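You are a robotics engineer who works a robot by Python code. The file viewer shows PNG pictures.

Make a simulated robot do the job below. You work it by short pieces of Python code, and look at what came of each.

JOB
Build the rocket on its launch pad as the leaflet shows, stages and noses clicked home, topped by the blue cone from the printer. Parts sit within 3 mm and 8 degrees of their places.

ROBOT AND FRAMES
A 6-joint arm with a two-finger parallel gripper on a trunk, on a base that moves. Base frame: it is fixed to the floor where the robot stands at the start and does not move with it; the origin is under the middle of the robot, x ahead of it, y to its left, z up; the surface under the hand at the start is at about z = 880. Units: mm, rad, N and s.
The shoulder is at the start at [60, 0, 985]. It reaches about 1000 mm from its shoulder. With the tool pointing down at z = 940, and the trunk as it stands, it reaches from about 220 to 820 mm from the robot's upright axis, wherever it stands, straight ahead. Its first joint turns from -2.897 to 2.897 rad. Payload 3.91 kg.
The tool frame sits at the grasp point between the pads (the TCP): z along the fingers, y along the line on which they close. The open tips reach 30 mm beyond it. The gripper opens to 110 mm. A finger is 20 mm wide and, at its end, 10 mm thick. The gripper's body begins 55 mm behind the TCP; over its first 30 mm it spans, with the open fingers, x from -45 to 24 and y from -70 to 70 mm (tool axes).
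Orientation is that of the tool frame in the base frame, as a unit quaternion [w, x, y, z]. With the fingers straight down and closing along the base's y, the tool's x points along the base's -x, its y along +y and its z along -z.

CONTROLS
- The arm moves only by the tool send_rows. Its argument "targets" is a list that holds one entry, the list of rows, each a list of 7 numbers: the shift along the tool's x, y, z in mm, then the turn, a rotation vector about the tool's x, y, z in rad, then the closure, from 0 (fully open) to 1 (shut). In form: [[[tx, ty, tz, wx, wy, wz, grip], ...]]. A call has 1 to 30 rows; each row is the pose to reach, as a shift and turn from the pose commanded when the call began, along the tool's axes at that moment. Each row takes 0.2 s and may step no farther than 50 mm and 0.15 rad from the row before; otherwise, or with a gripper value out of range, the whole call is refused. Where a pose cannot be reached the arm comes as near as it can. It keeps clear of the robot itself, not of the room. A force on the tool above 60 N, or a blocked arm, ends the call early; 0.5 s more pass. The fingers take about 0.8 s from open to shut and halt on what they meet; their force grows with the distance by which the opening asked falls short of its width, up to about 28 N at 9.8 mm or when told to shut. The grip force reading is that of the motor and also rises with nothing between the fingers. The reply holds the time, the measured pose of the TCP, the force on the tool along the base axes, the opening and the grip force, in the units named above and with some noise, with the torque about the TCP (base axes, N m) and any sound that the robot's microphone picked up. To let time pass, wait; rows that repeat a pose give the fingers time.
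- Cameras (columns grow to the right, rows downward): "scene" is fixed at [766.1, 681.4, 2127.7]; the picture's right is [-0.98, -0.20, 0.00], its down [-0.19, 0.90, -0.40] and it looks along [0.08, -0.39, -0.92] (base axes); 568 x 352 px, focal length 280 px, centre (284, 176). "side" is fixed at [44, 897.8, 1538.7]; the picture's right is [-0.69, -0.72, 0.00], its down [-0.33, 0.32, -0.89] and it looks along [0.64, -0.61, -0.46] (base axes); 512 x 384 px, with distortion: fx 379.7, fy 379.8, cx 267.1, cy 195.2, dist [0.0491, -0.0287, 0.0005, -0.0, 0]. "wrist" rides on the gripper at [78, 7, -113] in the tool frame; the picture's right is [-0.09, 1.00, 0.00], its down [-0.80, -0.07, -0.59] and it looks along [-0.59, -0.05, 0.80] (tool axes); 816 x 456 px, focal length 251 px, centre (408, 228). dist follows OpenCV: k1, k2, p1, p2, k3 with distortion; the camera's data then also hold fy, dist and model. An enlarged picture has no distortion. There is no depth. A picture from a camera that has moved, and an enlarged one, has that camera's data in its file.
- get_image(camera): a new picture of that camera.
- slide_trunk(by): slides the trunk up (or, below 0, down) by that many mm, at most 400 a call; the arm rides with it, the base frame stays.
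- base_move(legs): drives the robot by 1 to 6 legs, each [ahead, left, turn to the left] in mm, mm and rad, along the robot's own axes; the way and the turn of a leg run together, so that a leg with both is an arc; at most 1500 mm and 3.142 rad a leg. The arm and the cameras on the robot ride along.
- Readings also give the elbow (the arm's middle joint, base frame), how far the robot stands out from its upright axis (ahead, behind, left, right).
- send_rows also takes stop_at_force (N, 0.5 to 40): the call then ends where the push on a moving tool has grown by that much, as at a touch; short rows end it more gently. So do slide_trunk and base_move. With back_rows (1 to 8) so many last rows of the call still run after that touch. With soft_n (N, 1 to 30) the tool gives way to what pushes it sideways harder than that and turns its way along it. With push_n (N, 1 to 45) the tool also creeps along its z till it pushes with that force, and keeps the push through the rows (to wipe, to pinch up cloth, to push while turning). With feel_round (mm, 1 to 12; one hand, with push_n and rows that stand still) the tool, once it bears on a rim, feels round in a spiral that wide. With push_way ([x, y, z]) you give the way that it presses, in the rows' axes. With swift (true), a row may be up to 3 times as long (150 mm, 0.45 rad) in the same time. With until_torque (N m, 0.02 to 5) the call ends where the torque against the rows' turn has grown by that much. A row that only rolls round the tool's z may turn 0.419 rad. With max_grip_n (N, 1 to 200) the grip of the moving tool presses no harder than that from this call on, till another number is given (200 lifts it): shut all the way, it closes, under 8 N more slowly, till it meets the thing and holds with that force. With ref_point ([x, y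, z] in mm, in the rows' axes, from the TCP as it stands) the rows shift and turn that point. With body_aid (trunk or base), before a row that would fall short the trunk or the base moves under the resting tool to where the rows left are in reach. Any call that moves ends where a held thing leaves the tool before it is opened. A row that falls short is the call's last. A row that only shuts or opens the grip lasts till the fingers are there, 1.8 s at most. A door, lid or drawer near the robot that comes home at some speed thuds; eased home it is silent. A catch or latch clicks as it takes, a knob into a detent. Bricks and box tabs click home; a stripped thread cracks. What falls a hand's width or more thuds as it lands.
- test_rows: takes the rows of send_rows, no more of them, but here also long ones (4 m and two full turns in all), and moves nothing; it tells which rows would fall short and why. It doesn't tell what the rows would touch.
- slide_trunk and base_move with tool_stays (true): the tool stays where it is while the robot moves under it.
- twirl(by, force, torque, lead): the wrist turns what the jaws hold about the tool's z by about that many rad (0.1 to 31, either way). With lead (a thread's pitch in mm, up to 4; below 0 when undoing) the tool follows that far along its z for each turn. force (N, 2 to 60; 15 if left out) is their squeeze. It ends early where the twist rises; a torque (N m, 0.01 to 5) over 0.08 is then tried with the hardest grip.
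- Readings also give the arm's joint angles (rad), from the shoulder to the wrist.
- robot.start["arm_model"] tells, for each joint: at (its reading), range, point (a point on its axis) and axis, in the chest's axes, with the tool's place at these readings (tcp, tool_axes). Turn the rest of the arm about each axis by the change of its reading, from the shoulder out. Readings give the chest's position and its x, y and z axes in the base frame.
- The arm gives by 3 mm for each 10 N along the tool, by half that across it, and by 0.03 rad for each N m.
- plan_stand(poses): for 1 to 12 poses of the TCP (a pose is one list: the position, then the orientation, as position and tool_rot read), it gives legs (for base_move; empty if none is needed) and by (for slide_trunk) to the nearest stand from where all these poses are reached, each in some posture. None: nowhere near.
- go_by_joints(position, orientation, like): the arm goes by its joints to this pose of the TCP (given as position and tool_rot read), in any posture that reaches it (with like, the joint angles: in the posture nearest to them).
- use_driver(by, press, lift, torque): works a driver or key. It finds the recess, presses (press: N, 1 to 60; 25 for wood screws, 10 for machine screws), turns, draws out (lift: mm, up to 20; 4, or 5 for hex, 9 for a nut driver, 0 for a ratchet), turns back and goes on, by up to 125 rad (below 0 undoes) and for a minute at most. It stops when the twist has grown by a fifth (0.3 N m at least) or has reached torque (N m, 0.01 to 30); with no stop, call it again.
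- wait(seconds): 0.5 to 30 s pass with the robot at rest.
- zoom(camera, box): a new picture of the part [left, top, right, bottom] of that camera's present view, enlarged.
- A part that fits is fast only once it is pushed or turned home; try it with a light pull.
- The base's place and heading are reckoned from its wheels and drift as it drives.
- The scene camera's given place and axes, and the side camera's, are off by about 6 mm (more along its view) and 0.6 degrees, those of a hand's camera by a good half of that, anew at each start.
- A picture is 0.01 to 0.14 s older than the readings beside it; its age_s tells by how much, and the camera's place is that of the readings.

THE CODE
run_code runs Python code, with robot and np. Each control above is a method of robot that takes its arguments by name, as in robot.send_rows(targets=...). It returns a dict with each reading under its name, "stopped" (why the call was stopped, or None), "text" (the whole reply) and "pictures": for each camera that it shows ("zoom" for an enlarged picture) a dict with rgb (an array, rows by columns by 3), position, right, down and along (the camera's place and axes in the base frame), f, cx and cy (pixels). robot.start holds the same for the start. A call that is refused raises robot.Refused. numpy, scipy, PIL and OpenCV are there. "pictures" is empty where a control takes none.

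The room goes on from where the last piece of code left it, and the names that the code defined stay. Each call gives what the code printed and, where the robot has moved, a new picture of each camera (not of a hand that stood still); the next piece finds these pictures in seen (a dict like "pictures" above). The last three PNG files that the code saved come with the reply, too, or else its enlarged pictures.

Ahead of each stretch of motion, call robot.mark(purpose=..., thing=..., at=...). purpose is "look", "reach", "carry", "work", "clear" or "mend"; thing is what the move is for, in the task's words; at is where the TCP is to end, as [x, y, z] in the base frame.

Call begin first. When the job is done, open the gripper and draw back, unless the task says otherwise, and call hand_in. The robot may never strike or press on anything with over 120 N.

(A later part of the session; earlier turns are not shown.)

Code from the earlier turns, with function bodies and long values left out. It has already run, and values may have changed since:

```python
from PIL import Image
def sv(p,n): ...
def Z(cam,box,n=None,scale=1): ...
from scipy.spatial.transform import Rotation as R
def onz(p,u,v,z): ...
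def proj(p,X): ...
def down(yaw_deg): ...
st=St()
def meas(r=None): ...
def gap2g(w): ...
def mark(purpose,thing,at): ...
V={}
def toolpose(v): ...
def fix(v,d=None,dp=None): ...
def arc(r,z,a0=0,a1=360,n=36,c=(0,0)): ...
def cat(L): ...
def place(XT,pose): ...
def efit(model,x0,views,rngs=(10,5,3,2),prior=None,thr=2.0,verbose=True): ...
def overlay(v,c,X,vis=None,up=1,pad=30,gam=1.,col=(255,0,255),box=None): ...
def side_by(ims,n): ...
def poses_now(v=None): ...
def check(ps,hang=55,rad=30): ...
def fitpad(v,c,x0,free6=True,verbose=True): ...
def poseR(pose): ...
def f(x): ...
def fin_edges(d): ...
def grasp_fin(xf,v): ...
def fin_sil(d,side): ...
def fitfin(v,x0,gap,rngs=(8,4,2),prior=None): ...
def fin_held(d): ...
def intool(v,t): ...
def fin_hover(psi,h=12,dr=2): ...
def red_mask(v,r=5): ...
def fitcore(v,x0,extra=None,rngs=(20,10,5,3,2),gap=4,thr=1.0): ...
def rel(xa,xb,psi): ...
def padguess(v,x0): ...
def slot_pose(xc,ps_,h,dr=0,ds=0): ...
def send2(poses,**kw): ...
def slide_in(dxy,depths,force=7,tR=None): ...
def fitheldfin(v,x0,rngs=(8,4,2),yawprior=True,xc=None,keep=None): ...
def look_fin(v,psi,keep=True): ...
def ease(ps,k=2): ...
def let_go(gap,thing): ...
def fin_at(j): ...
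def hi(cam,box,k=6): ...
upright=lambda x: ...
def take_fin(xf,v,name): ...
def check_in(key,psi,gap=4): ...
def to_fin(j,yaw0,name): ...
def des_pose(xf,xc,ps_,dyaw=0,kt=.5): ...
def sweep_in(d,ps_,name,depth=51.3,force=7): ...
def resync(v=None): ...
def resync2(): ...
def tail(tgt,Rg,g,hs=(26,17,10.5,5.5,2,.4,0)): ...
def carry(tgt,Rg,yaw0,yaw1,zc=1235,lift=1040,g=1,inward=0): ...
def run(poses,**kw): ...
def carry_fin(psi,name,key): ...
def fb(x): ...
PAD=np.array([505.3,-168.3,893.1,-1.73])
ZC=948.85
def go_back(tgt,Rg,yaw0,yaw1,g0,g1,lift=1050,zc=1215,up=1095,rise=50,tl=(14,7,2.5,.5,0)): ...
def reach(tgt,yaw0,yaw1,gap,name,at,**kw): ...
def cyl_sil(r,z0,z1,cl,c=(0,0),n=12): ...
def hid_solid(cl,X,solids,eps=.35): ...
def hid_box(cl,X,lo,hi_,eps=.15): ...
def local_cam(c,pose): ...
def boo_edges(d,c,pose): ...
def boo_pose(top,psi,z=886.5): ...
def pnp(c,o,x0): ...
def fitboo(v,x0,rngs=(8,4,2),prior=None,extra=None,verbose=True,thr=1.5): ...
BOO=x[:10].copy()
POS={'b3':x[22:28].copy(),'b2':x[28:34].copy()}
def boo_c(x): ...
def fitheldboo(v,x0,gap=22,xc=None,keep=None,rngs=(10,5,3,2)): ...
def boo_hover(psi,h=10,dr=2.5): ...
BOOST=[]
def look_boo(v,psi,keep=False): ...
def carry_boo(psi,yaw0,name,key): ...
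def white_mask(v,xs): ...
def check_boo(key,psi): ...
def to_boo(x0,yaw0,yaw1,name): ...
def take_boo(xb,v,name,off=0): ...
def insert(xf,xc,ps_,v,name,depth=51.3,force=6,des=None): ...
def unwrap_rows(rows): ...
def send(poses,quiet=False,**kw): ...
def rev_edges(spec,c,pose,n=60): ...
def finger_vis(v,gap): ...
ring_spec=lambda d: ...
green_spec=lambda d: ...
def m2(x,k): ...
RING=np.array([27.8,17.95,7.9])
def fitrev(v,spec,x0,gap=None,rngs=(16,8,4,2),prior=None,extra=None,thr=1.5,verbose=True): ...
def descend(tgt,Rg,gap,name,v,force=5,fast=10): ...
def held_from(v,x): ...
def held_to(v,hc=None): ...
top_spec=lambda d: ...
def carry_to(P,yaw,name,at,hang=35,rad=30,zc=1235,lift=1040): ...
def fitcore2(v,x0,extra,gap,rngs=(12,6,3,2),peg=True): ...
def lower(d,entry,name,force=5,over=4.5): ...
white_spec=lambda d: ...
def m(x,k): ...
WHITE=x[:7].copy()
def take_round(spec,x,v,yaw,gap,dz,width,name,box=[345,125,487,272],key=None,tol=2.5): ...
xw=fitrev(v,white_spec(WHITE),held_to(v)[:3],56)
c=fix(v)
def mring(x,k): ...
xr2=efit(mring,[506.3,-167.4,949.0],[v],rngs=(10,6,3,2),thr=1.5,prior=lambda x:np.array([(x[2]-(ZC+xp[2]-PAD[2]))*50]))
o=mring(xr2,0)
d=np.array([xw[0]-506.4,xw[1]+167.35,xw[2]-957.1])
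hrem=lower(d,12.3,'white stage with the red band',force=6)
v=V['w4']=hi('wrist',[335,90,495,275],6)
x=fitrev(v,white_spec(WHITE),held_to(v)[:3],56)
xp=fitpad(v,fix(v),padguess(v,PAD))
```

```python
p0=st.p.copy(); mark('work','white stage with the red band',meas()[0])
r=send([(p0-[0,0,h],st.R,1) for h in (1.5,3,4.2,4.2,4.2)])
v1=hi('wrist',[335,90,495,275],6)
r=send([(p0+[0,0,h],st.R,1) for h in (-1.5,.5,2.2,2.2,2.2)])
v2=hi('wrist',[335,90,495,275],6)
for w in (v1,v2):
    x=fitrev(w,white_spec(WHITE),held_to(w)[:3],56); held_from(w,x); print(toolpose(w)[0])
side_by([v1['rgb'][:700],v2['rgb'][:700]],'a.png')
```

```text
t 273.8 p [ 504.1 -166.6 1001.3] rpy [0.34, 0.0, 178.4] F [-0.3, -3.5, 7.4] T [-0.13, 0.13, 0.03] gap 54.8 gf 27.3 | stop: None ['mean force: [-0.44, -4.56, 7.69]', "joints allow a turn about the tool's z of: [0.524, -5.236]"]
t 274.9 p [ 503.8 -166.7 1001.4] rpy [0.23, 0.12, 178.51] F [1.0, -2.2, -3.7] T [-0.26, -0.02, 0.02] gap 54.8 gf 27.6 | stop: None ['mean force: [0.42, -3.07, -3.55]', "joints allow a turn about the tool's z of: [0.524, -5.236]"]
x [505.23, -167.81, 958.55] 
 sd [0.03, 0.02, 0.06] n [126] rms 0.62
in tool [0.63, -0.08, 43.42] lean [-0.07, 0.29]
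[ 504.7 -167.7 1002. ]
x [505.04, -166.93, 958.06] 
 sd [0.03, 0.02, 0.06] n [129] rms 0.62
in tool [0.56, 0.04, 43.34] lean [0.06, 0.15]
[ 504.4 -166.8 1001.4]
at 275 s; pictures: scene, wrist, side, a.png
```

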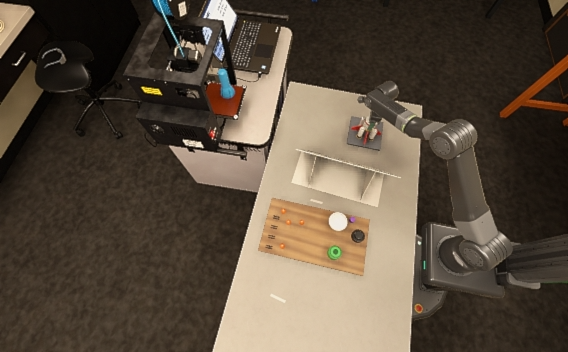

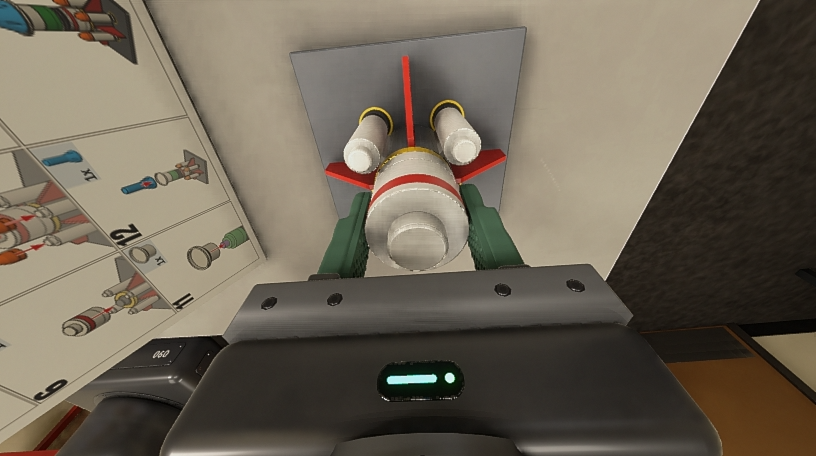

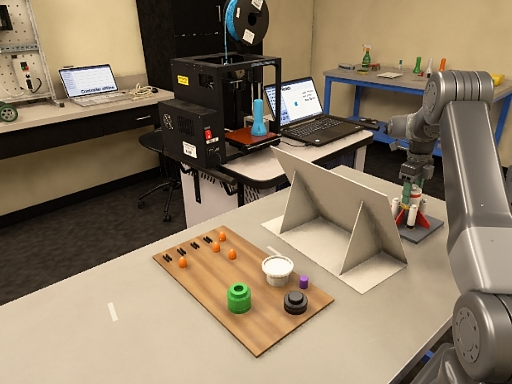

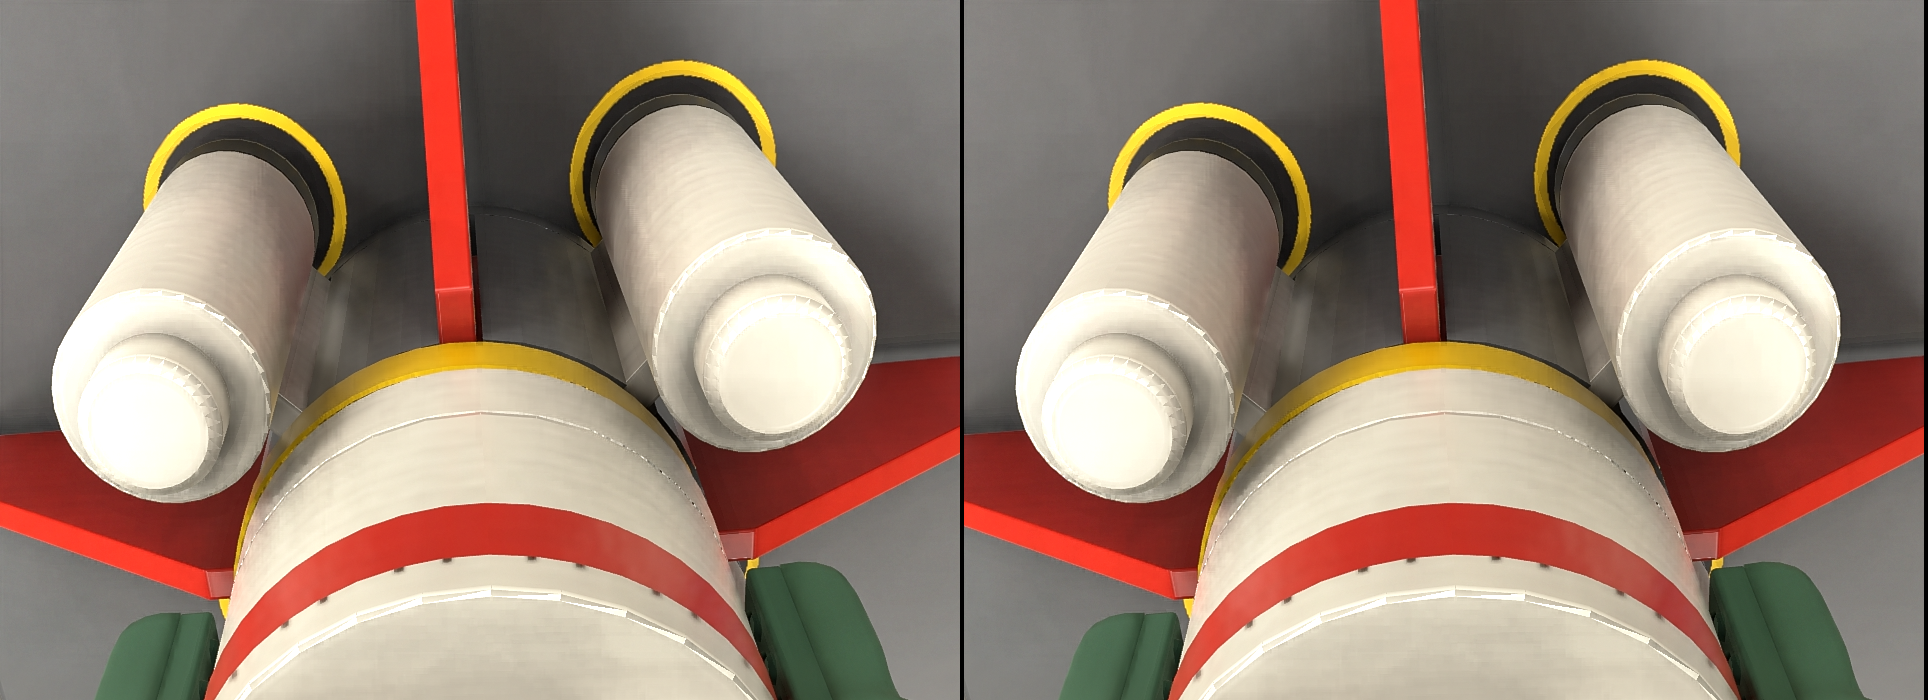

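```python
print({k:(np.round(np.array(v['position']),0).tolist(), v['rgb'].shape) for k,v in V.items() if 'rgb' in v})
print(POS)
V['sd5']=Z('side',[150,215,250,290],'a.png',2)
V['sc5']=Z('scene',[250,192,380,280],'b.png',2)
V['sd6']=Z('side',[220,245,320,320],'c.png',2)
```

```text
{'t1': ([536.0, 250.0, 1495.0], (1080, 900, 3)), 'p1': ([536.0, 250.0, 1495.0], (432, 960, 3)), 't2': ([658.0, 436.0, 1141.0], (1120, 1640, 3)), 't2c': ([658.0, 436.0, 1141.0], (564, 816, 3)), 'f80': ([658.0, 436.0, 1141.0], (1050, 2550, 3)), 't3': ([652.0, 423.0, 1082.0], (822, 816, 3)), 't3w': ([652.0, 423.0, 1082.0], (1120, 1680, 3)), 't4': ([625.0, 439.0, 1114.0], (690, 816, 3)), 't5': ([626.0, 438.0, 1053.0], (840, 870, 3)), 't6': ([626.0, 438.0, 1052.0], (840, 870, 3)), 'p2': ([456.0, -106.0, 1143.0], (1590, 1800, 3)), 'sc2': ([766.0, 681.0, 2128.0], (352, 568, 3)), 'sd2': ([44.0, 898.0, 1539.0], (384, 512, 3)), 'p3': ([460.0, -107.0, 1094.0], (1230, 1050, 3)), 'p4': ([458.0, -109.0, 1058.0], (1170, 1170, 3)), 'p5': ([458.0, -109.0, 1058.0], (1170, 1170, 3)), 'f1a': ([776.0, 374.0, 1096.0], (840, 2040, 3)), 'f1b': ([781.0, 372.0, 1043.0], (900, 816, 3)), 'f1c': ([781.0, 372.0, 1043.0], (750, 2040, 3)), 'f1d': ([782.0, 372.0, 1043.0], (840, 792, 3)), 'f1e': ([475.0, -165.0, 1119.0], (1260, 1140, 3)), 'f1f': ([472.0, -160.0, 1104.0], (1200, 1020, 3)), 'f1g': ([471.0, -161.0, 1105.0], (1140, 1020, 3)), 'f1h': ([471.0, -160.0, 1052.0], (1200, 1140, 3)), 'f2e': ([513.0, -135.0, 1112.0], (1320, 960, 3)), 'f2h': ([515.0, -133.0, 1054.0], (960, 1050, 3)), 'f3e': ([539.0, -174.0, 1114.0], (1320, 960, 3)), 'f3f': ([540.0, -178.0, 1106.0], (1260, 960, 3)), 'f3h': ([539.0, -177.0, 1055.0], (960, 1050, 3)), 'f4e': ([496.0, -202.0, 1113.0], (1320, 960, 3)), 'f4h': ([498.0, -204.0, 1054.0], (960, 1050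, 3)), 'b1a': ([636.0, 389.0, 1118.0], (900, 816, 3)), 'b1s': ([636.0, 389.0, 1118.0], (852, 1020, 3)), 'b1g': ([636.0, 389.0, 1118.0], (870, 1350, 3)), 'b1e': ([475.0, -186.0, 1131.0], (1410, 900, 3)), 'b1h': ([476.0, -186.0, 1073.0], (1260, 1170, 3)), 'b2e': ([486.0, -140.0, 1130.0], (1410, 900, 3)), 'b2f': ([486.0, -138.0, 1121.0], (1410, 900, 3)), 'b2h': ([487.0, -138.0, 1072.0], (1260, 1170, 3)), 'b3e': ([533.0, -152.0, 1131.0], (1410, 900, 3)), 'b3f': ([536.0, -150.0, 1124.0], (1410, 900, 3)), 'b3g': ([536.0, -149.0, 1122.0], (1410, 900, 3)), 'b3h': ([538.0, -149.0, 1073.0], (1260, 1170, 3)), 'b4e': ([530.0, -191.0, 1130.0], (1410, 900, 3)), 'b4h': ([532.0, -193.0, 1072.0], (1260, 1170, 3)), 'sd3': ([44.0, 898.0, 1539.0], (660, 600, 3)), 'sc3': ([766.0, 681.0, 2128.0], (432, 402, 3)), 'r1': ([530.0, 533.0, 1071.0], (720, 792, 3)), 'r1s': ([530.0, 533.0, 1071.0], (1020, 1596, 3)), 'r1g': ([530.0, 533.0, 1071.0], (810, 900, 3)), 'r2': ([529.0, 535.0, 1031.0], (660, 792, 3)), 'r3': ([530.0, 534.0, 1029.0], (720, 792, 3)), 'r4': ([585.0, -179.0, 1124.0], (1080, 960, 3)), 'r5': ([585.0, -177.0, 1092.0], (960, 960, 3)), 'w1': ([755.0, 349.0, 1102.0], (840, 792, 3)), 'w2': ([757.0, 348.0, 1043.0], (882, 852, 3)), 'w3': ([583.0, -177.0, 1140.0], (1200, 960, 3)), 'w4': ([584.0, -175.0, 1113.0], (1110, 960, 3))}
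{'b3': array([808. , 413. , 886.8,  89.1,   0. ,   0. ]), 'b2': array([745.1, 500. , 886.6,   3.6,  -0. ,   0. ]), 'b4': array([798.8, 317.6, 886.8, 164.5,   0. ,   0. ]), 'green': array([586. , 468.8]), 'white': array([681.4, 326.1, 886.5])}
at 275 s; pictures: a.png, b.png, c.png
```

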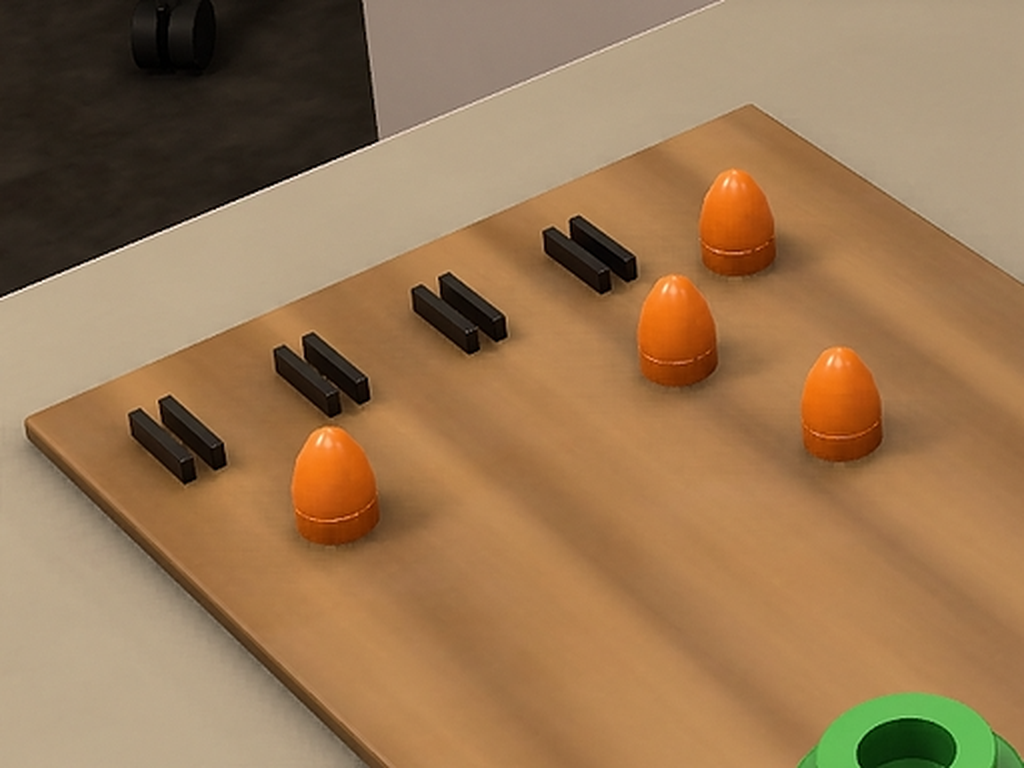

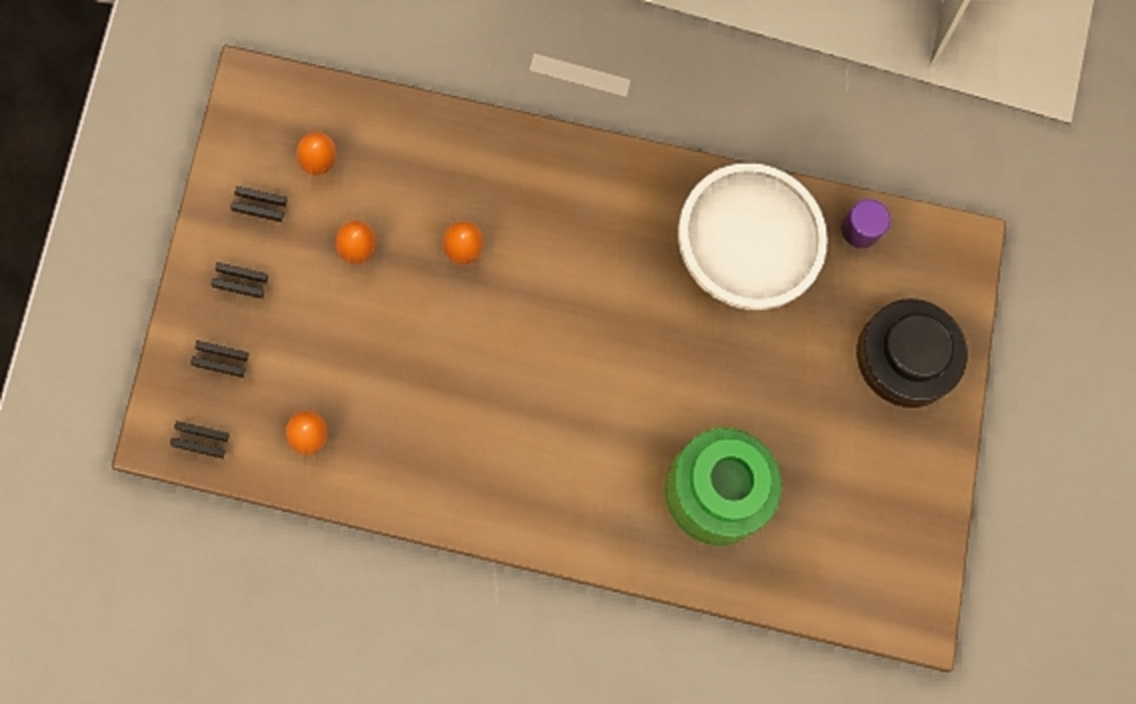

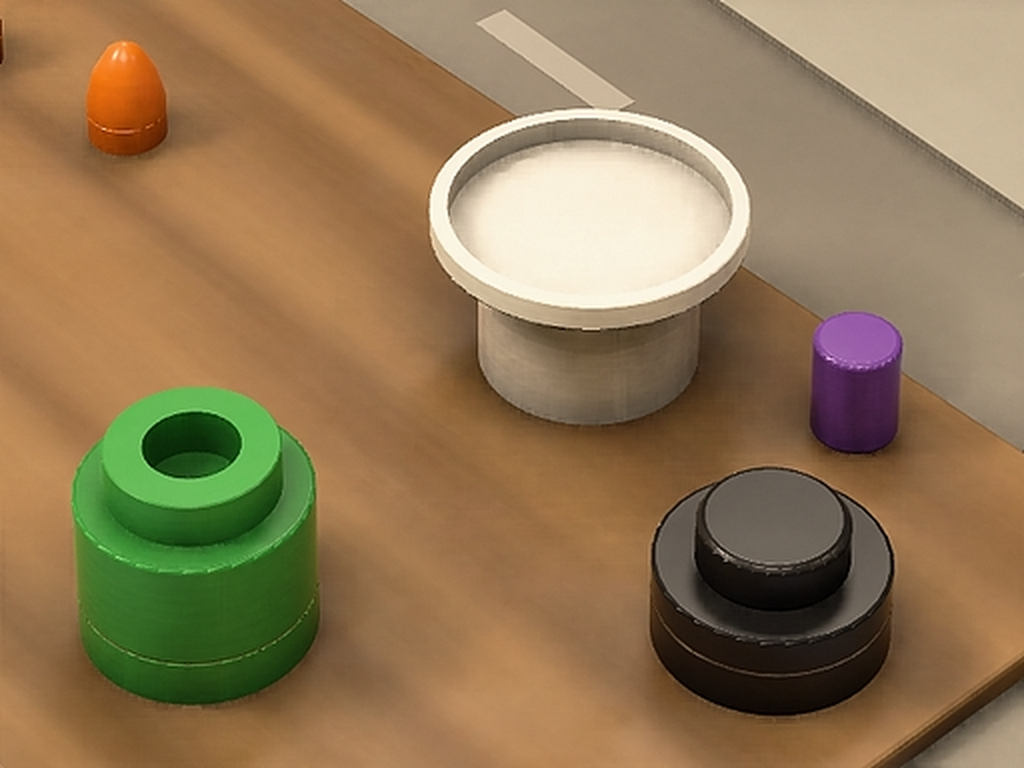

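```python
NOSES=[(744,362),(803,374),(808,482),(835,329)]
for k,v in V.items():
    if 'rgb' not in v or v.get('cam','wrist')!='wrist' or abs(v['position'][2]-1100)>100: continue
    try: c=fix(v)
    except Exception: continue
    uv=proj(c,np.array([[a,b,900] for a,b in NOSES])); H,W=v['rgb'].shape[:2]
    dep=(np.array([[a,b,900] for a,b in NOSES])-c['position'])@c['along']
    ok=(uv[:,0]>30)&(uv[:,0]<W-30)&(uv[:,1]>30)&(uv[:,1]<H-30)&(dep>0)
    if ok.any(): print(k,ok.astype(int),np.round(v['f']/dep,1))
Image.fromarray(np.asarray(V['f1a']['rgb'])[:,20:2000]).save('a.png')
Image.fromarray(np.asarray(V['t3w']['rgb'])).save('b.png')
```

```text
t2 [1 1 1 1] [4.1 3.6 3.5 3.3]
f80 [0 1 1 1] [6.1 5.3 5.3 5. ]
t3 [0 0 1 0] [7.5 6.4 6.2 5.9]
t3w [1 1 1 1] [5.  4.3 4.1 4. ]
f1a [0 1 0 1] [10.7  8.6  8.9  7.6]
b1s [0 0 1 0] [8.4 7.7 5.8 8.7]
at 275 s; pictures: a.png, b.png
```

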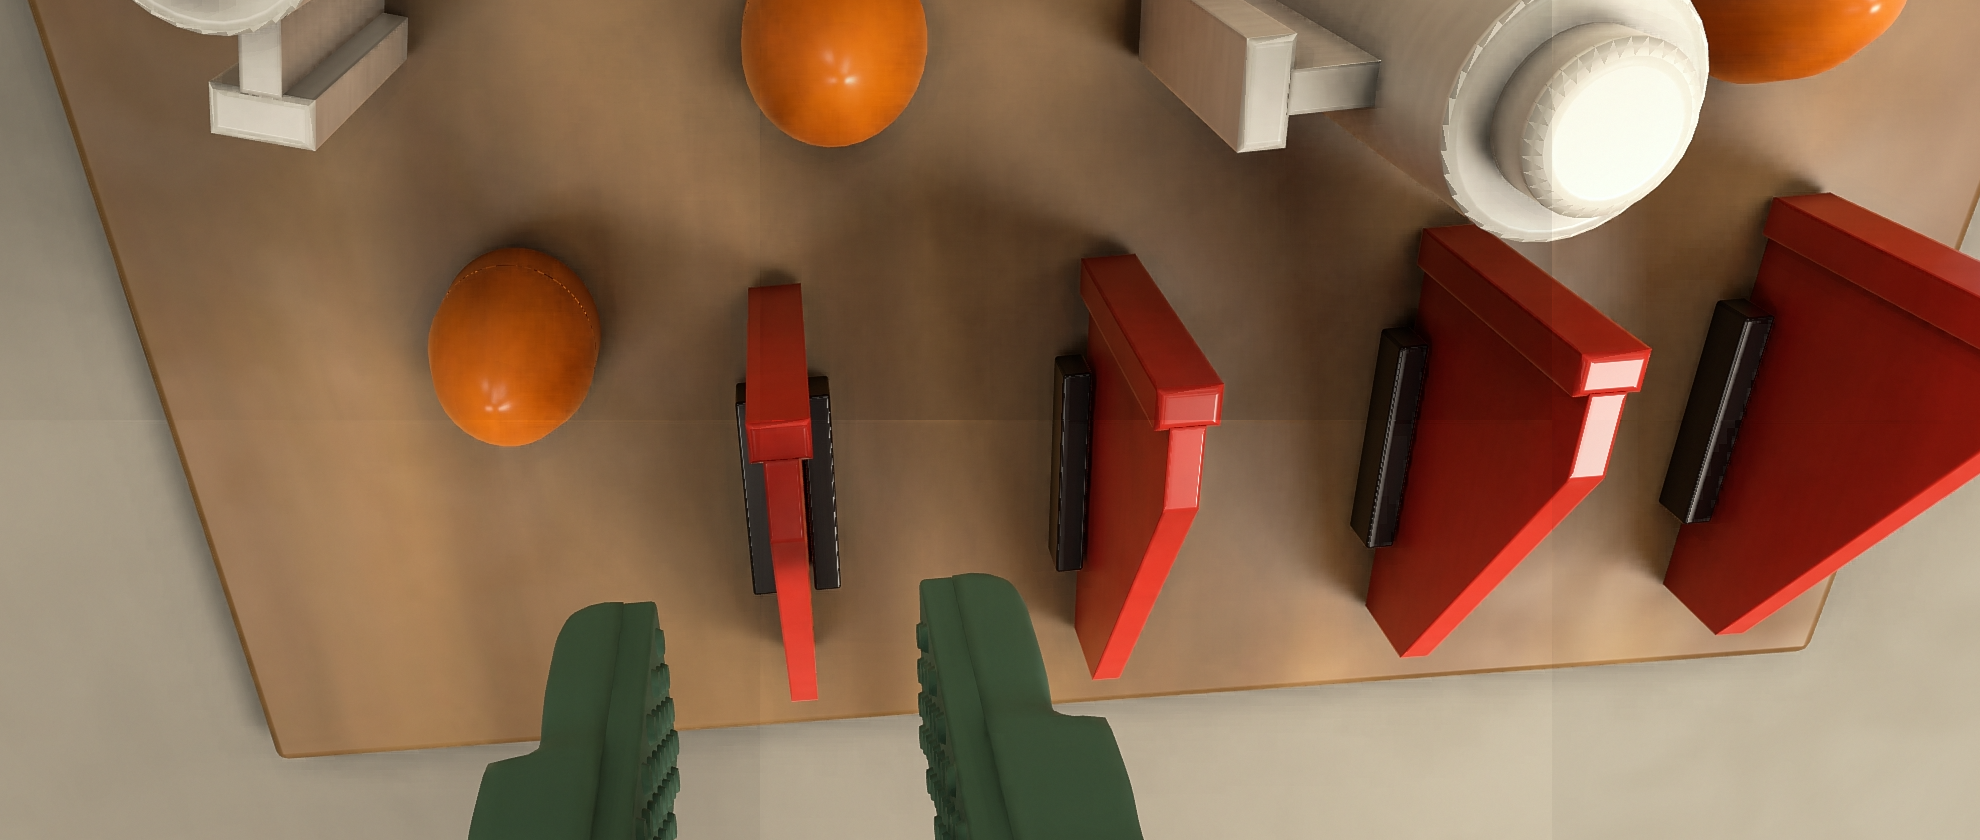

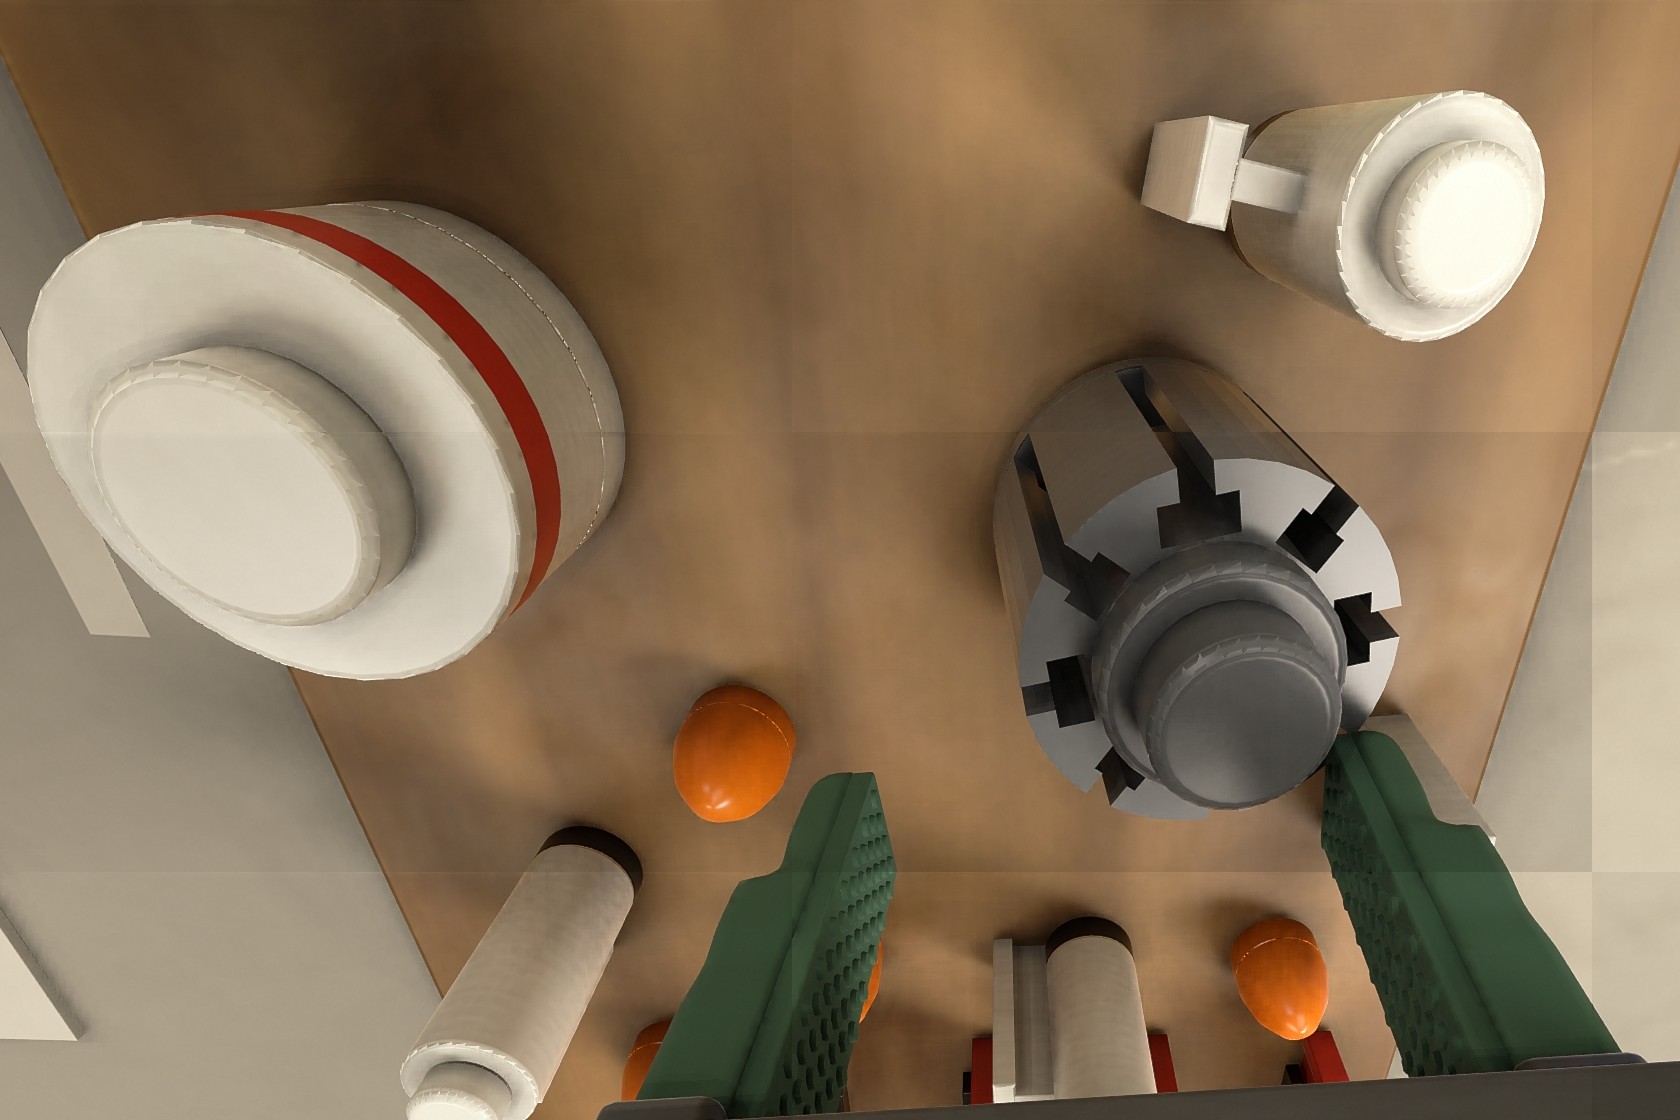

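```python
def nose_prof(d,n=40):
    Rn,h0,H,p,q=d; t=np.sin(np.linspace(0,np.pi/2,n)); z=np.r_[0,h0+(H-h0)*t]; r=np.r_[Rn,Rn*np.clip(1-t**p,0,1)**q]; return r,z
def conv_sil(r,z,c,pose,n=48):
    """outline of a convex body of revolution"""
    Rp=poseR(pose); o=np.array(pose[:3]); cp=np.array(c['position']); w=o+Rp.apply([0,0,z.max()/2])-cp; w/=np.linalg.norm(w)
    e1=np.array(c['right'])-w*(w@c['right']); e1/=np.linalg.norm(e1); e2=np.cross(w,e1)
    a=np.arange(n)*2*np.pi/n; m=np.cos(a)[:,None]*e1+np.sin(a)[:,None]*e2; T=np.cross(w,m); N=m.copy()
    for it in range(4):
        nl=Rp.inv().apply(N); h=np.hypot(nl[:,0],nl[:,1]); i=(h[:,None]*r[None]+nl[:,2:3]*z[None]).argmax(1)
        X=o+Rp.apply(np.c_[nl[:,0]/h*r[i],nl[:,1]/h*r[i],z[i]]); u=X-cp; N=np.cross(T,u); N/=np.linalg.norm(N,axis=1,keepdims=True); N*=np.sign((N*m).sum(1))[:,None]
    return X,T
def nose_edges(d,c,pose): return conv_sil(*nose_prof(d),c,pose)
NOSE=np.array([11,8.5,31,2,.6])
v=V['sd5']
# seeds from the picture
seeds=[onz(v,u/2,w/2,886.8) for u,w in [(842,440),(678,362),(337,520),(738,254)]]
print(np.round(seeds,1))
def m(x,k):
    X,T=cat([nose_edges(x[8:13],v,[x[2*i],x[2*i+1],886.8,0]) for i in range(4)]); return v,X,T,np.ones(len(X),bool)
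xs=efit(m,np.r_[np.array(seeds)[:,:2].ravel(),NOSE],[v],rngs=(8,5,3,2),prior=lambda x:np.array([(x[9]-8.5)*3]))
o=m(xs,0); side_by([overlay(v,v,o[1],up=3)],'a.png')
```

```text
[[741.4 365.7 886.8]
 [801.9 376.2 886.8]
 [807.3 485.5 886.8]
 [833.3 330.4 886.8]]
x [741.94, 364.93, 800.9, 376.57, 807.18, 485.27, 832.37, 330.85, 10.78, 8.53, 29.44, 1.78, 0.53] 
 sd [0.23, 0.19, 0.25, 0.19, 0.25, 0.16, 0.26, 0.21, 0.11, 0.33, 0.6, 0.31, 0.11] n [192] rms 0.21
at 275 s; pictures: a.png
```

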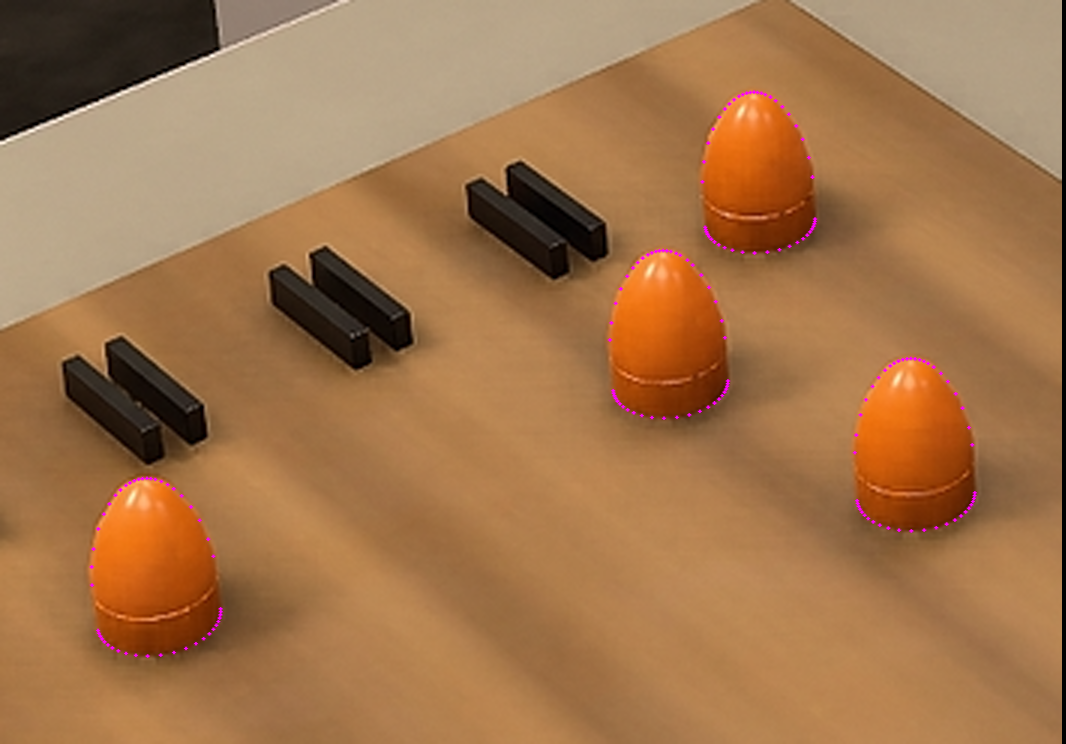

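```python
obs=[('t3w',0),('t3w',2),('f1a',3),('f1a',1)]
vs=[V[k] for k,i in obs]+[V['sd5']]; cs=[fix(V[k]) for k,i in obs]
def m(x,k):
    if k<len(obs):
        i=obs[k][1]; X,T=nose_edges(x[8:13],cs[k],[x[2*i],x[2*i+1],886.8,0]); return cs[k],X,T,np.ones(len(X),bool)
    X,T=cat([nose_edges(x[8:13],vs[k],[x[13+2*i],x[14+2*i],886.8,0]) for i in range(4)]); return vs[k],X,T,np.ones(len(X),bool)
x0=np.r_[np.array(NOSES,float).ravel(),xs[8:13],xs[:8]]
xn=efit(m,x0,vs,rngs=(20,12,6,3,2),prior=lambda x:np.array([(x[9]-8.5)*3]))
side_by([overlay(vs[k],cs[k],m(xn,k)[1],up=2) for k in range(4)],'a.png')
```

```text
x [744.76, 361.71, 803.64, 374.67, 810.13, 482.63, 835.59, 329.05, 11.0, 8.78, 29.55, 1.68, 0.55, 742.11, 364.81, 801.07, 376.48, 807.37, 485.2, 832.54, 330.74] 
 sd [0.07, 0.05, 0.06, 0.04, 0.1, 0.06, 0.05, 0.04, 0.04, 0.32, 0.38, 0.12, 0.06, 0.18, 0.17, 0.2, 0.17, 0.19, 0.15, 0.22, 0.19] n [46, 47, 45, 27, 192] rms 0.34
at 275 s; pictures: a.png
```

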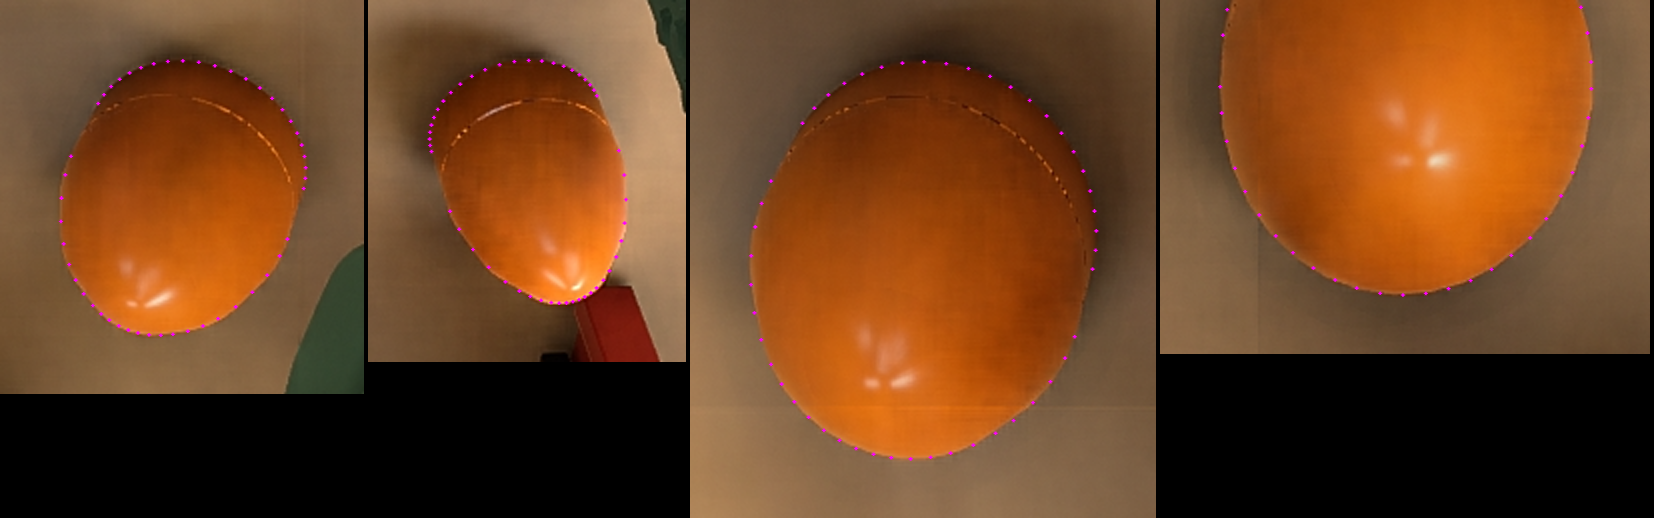

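```python
NOSE=xn[8:13].copy(); NP=[np.r_[xn[2*i:2*i+2],886.8] for i in range(4)]
CC=np.array([505.7,-167.4]); ZW=957.1
def bpos(psi): return CC+42*np.array([np.cos(np.radians(psi)),np.sin(np.radians(psi))])
ROCK=[(*CC,28,ZW+49.6),(*CC,15.5,ZW+61)]+[(*bpos(a),11,975) for a in BOOST]
def hand_pts(g):
    gap=110*(1-g); P=[]
    for s in(-1,1):
        for x in np.linspace(-10,10,5):
            for z in np.r_[30,20,10,3,-10,-25,-40,-55]:
                for y in np.linspace(0,10 if z>3 else 19,3): P.append([x,s*(gap/2+y),z])
    for x in np.linspace(-45,24,6):
        for y in np.linspace(-70,70,11): P.append([x,y,-55])
    for x in (50,78,100):
        for y in (-25,7,40): P.append([x,y,-90])
    return np.array(P,float)
def rock_dist(X,rock=None):
    d=[]
    for x,y,r,zt in (rock or ROCK):
        a=np.hypot(X[:,0]-x,X[:,1]-y)-r; b=X[:,2]-zt; d.append(np.where((a>0)&(b>0),np.hypot(a,b),np.maximum(a,b)).min())
    return min(d)
def rclear(ps,part=None,rock=None,p0=True):
    L=([(st.p,st.R,st.g)] if p0 else [])+list(ps); out=[]
    for (pa,Ra,ga),(pb,Rb,gb) in zip(L[:-1],L[1:]):
        o=[]
        for s in (.33,.66,1):
            p=np.array(pa)*(1-s)+np.array(pb)*s; Rr=Ra*R.from_rotvec((Ra.inv()*Rb).as_rotvec()*s); H=hand_pts(ga*(1-s)+gb*s)
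            if part is not None: H=np.vstack([H,part])
            o.append(rock_dist(p+Rr.apply(H),rock))
        out.append(min(o))
    return np.round(out,1)
def part_pts(rad,hang): return np.array([[rad*np.cos(a),rad*np.sin(a),hang] for a in np.arange(24)*np.pi/12]+[[0,0,hang]])
print(np.round(NP,1))
sv_=(st.p.copy(),st.g)
st.p=p0.copy(); st.g=gap2g(68)
ps=go_back(NP[0]+[0,0,32+45],down(-165),st.yaw,-165,st.g,gap2g(38),rise=105)
print(rclear(ps)); check(ps,30,20); print(np.round([p[0] for p in ps],0)[:12])
st.p,st.g=sv_
```

```text
[[744.8 361.7 886.8]
 [803.6 374.7 886.8]
 [810.1 482.6 886.8]
 [835.6 329.  886.8]]
[  5.8   5.8  20.   50.8  82.4 107.5 139.4 174.9 208.9 240.2 271.  304.9
 340.8 376.  407.1 428.  438.9 450.2 459.4 457.1 453.9 453.3 451.9 451.
 450.5 450.3 450.3]
rows 27 ikerr 0.0 hand-leaflet 40 arm-leaflet 139 maxdq 0.08 q4min 0.70 q6max 1.55 q7 2.34..2.94
[[ 505. -167. 1013.]
 [ 505. -167. 1045.]
 [ 506. -163. 1087.]
 [ 513. -142. 1122.]
 [ 522. -110. 1147.]
 [ 532.  -76. 1170.]
 [ 542.  -42. 1193.]
 [ 555.   -5. 1209.]
 [ 572.   33. 1215.]
 [ 590.   71. 1215.]
 [ 608.  109. 1215.]
 [ 627.  147. 1215.]]
at 275 s; pictures: none, as the robot has not moved
```

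```python
mark('clear','white stage with the red band',meas()[0]+[0,0,90])
r=send([(p0,st.R,1),(p0,st.R,gap2g(68))]); assert r['finger_gap']>63
reach(NP[0]+[0,0,32+45],st.yaw,-165,38,'orange nose',NP[0]+[0,0,32],rise=105); st.yaw=-165
def fitnose(v,x0,gap=None,rngs=(16,8,4,2),prior=None,verbose=True):
    c=fix(v); fv=finger_vis(v,gap) if gap is not None else None
    P=lambda x:[x[0],x[1],x[2],0,*x[3:5]] if len(x)>3 else [*x,0]
    def m(x,k):
        X,T=nose_edges(NOSE,c,P(x)); vis=np.ones(len(X),bool)
        if fv: vis&=fv(c,X)
        return c,X,T,vis
    x=efit(m,x0,[v],rngs=rngs,prior=prior,thr=1.5,verbose=verbose); o=m(x,0); fitnose.X=o[1][o[3]]; return x
v=V['n1a']=hi('wrist',[345,100,481,200],6)
x=fitnose(v,NP[0],38,rngs=(24,12,6,3,2),prior=lambda x:np.array([(x[2]-886.8)*3]))
side_by([overlay(v,fix(v),fitnose.X,pad=250)],'a.png')
```

```text
t 275.8 p [ 504.5 -166.7  999.9] rpy [-0.23, 0.11, 178.4] F [-0.1, 0.6, -0.4] T [0.03, 0.0, 0.01] gap 67.9 gf 0.1 | stop: None ["joints allow a turn about the tool's z of: [0.524, -5.236]"]
rows 27 ikerr 0.0 hand-leaflet 40 arm-leaflet 139 maxdq 0.08 q4min 0.70 q6max 1.55 q7 2.34..2.94
t 282.1 p [742.7 363.1 963.3] rpy [0.0, 0.0, -164.83] F [0.5, -0.3, 0.4] T [-0.03, -0.01, 0.01] gap 38.2 gf 0.1 | stop: None ["joints allow a turn about the tool's z of: [0.0, -5.934]"]
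cmd [744.76, 361.71, 963.8] [0.0, 0.0, -165.0] | cam [744.08, 363.65, 961.22] [-0.0, -0.09, -164.75] | tcp [742.7 363.1 963.3] [0.0, 0.0, -164.83] | fk [741.7 363.6 961.3] [0.01, -0.07, -164.88]
x [744.88, 363.11, 886.81] 
 sd [0.11, 0.04, 0.25] n [41] rms 0.42
at 282 s; pictures: scene, wrist, side, a.png
```

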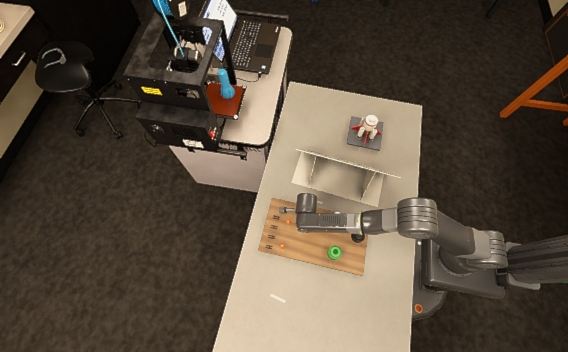

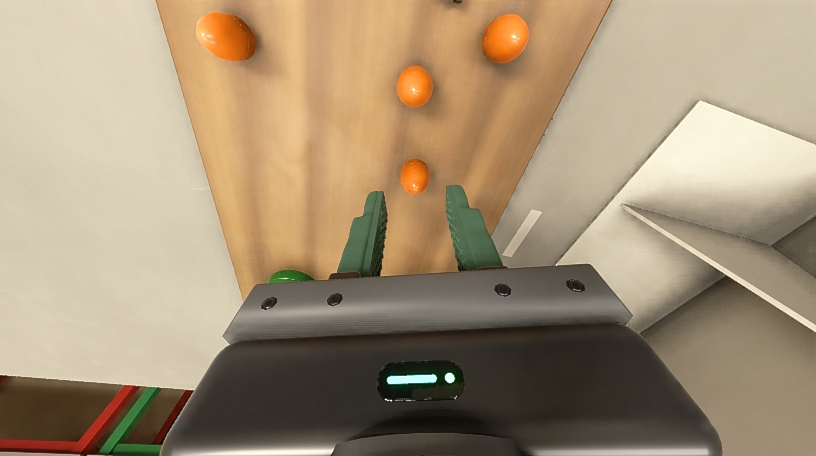

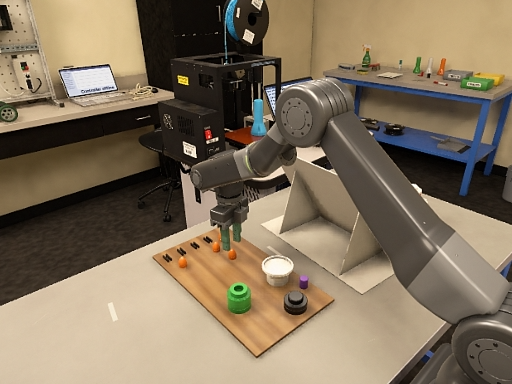

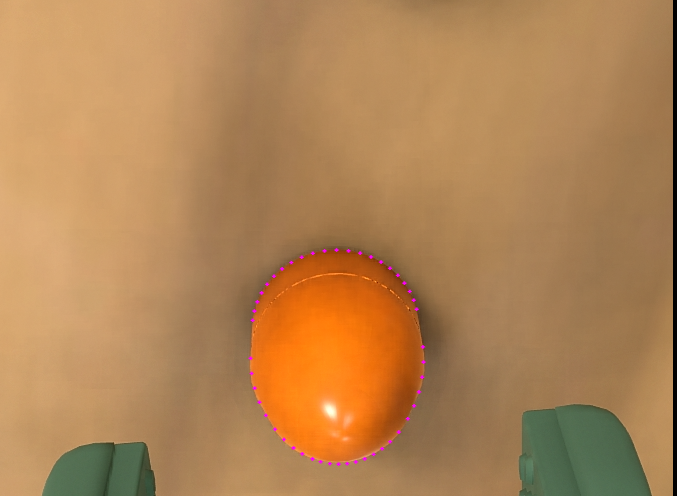

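```python
x=fitnose(v,x,38,rngs=(4,2),prior=lambda x:np.array([(x[2]-886.8)*.7]))
r=descend(x[:3]+[0,0,32.3],down(-165),38,'orange nose',v)
w=hi('wrist',[350,150,486,226],6)
x=fitnose(w,held_to(w,(np.array([0,0,32.3]),np.array([0,0,-1.])))[:3],38,rngs=(20,10,5,3,2)); held_from(w,x)
side_by([overlay(w,fix(w),fitnose.X,pad=250)],'a.png')
```

```text
x [744.77, 363.09, 886.49] 
 sd [0.15, 0.05, 0.35] n [41] rms 0.43
t 284.3 p [744.5 362.  918.7] rpy [0.0, 0.0, -164.83] F [0.4, 0.1, -0.2] T [0.0, 0.01, -0.02] gap 38.2 gf 0.0 | stop: None ["joints allow a turn about the tool's z of: [0.0, -5.934]"]
x [744.71, 364.48, 887.69] 
 sd [0.16, 0.05, 0.32] n [34] rms 0.4
in tool [-0.13, -0.36, 31.02] lean [-0.01, 0.06]
at 284 s; pictures: scene, wrist, side, a.png
```

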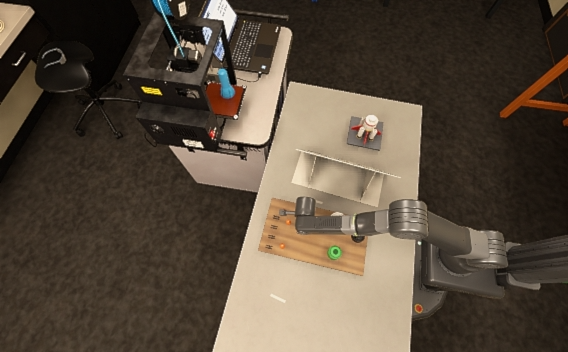

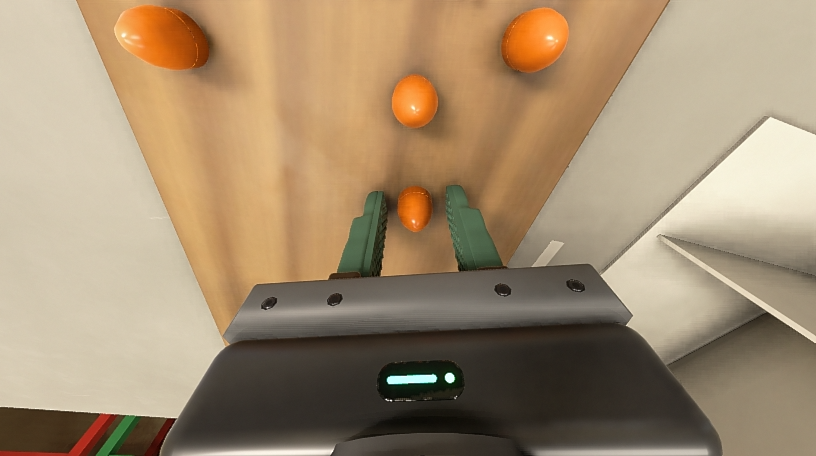

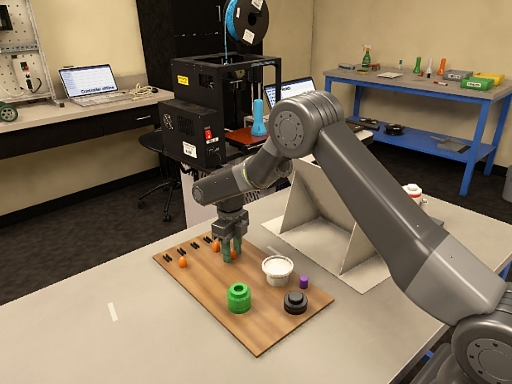

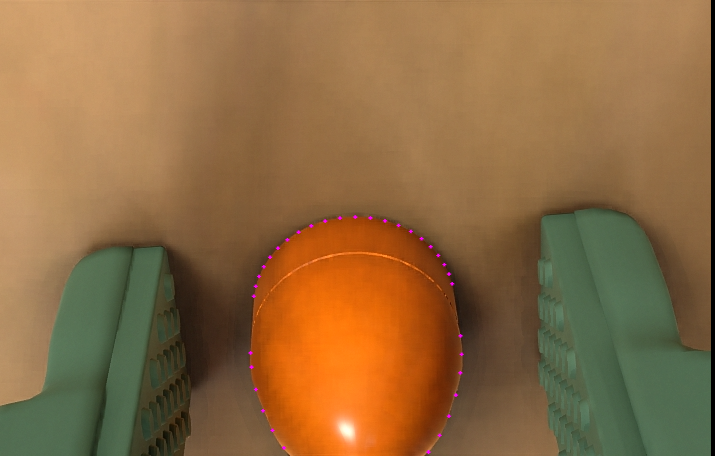

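```python
r=send([(st.p,st.R,1.0)])
w=V['n1g']=hi('wrist',[350,170,486,246],6)
x=fitnose(w,held_to(w,(st.hc[0]*[1,0,1],st.hc[1]))[:3],22.5,rngs=(10,5,3,2)); held_from(w,x)
x5=fitnose(w,np.r_[x,0,0],22.5,rngs=(3,2),prior=lambda x:x[3:5]*.2)
side_by([overlay(w,fix(w),fitnose.X,pad=150,up=2)],'a.png')
```

```text
t 285.1 p [744.5 361.8 918.9] rpy [0.1, -0.13, -164.83] F [0.5, 0.2, -0.3] T [-0.01, 0.02, 0.02] gap 20.6 gf 27.7 | stop: None ['mean force: [0.07, -0.17, -0.2]', "joints allow a turn about the tool's z of: [0.0, -5.934]"]
x [744.72, 363.86, 887.72] 
 sd [0.12, 0.04, 0.21] n [34] rms 0.38
in tool [-0.21, 0.14, 31.07] lean [-0.07, 0.04]
x [744.66, 363.88, 887.57, 0.44, -0.06] 
 sd [0.29, 0.08, 0.7, 0.31, 0.71] n [31] rms 0.21
at 285 s; pictures: scene, wrist, side, a.png
```

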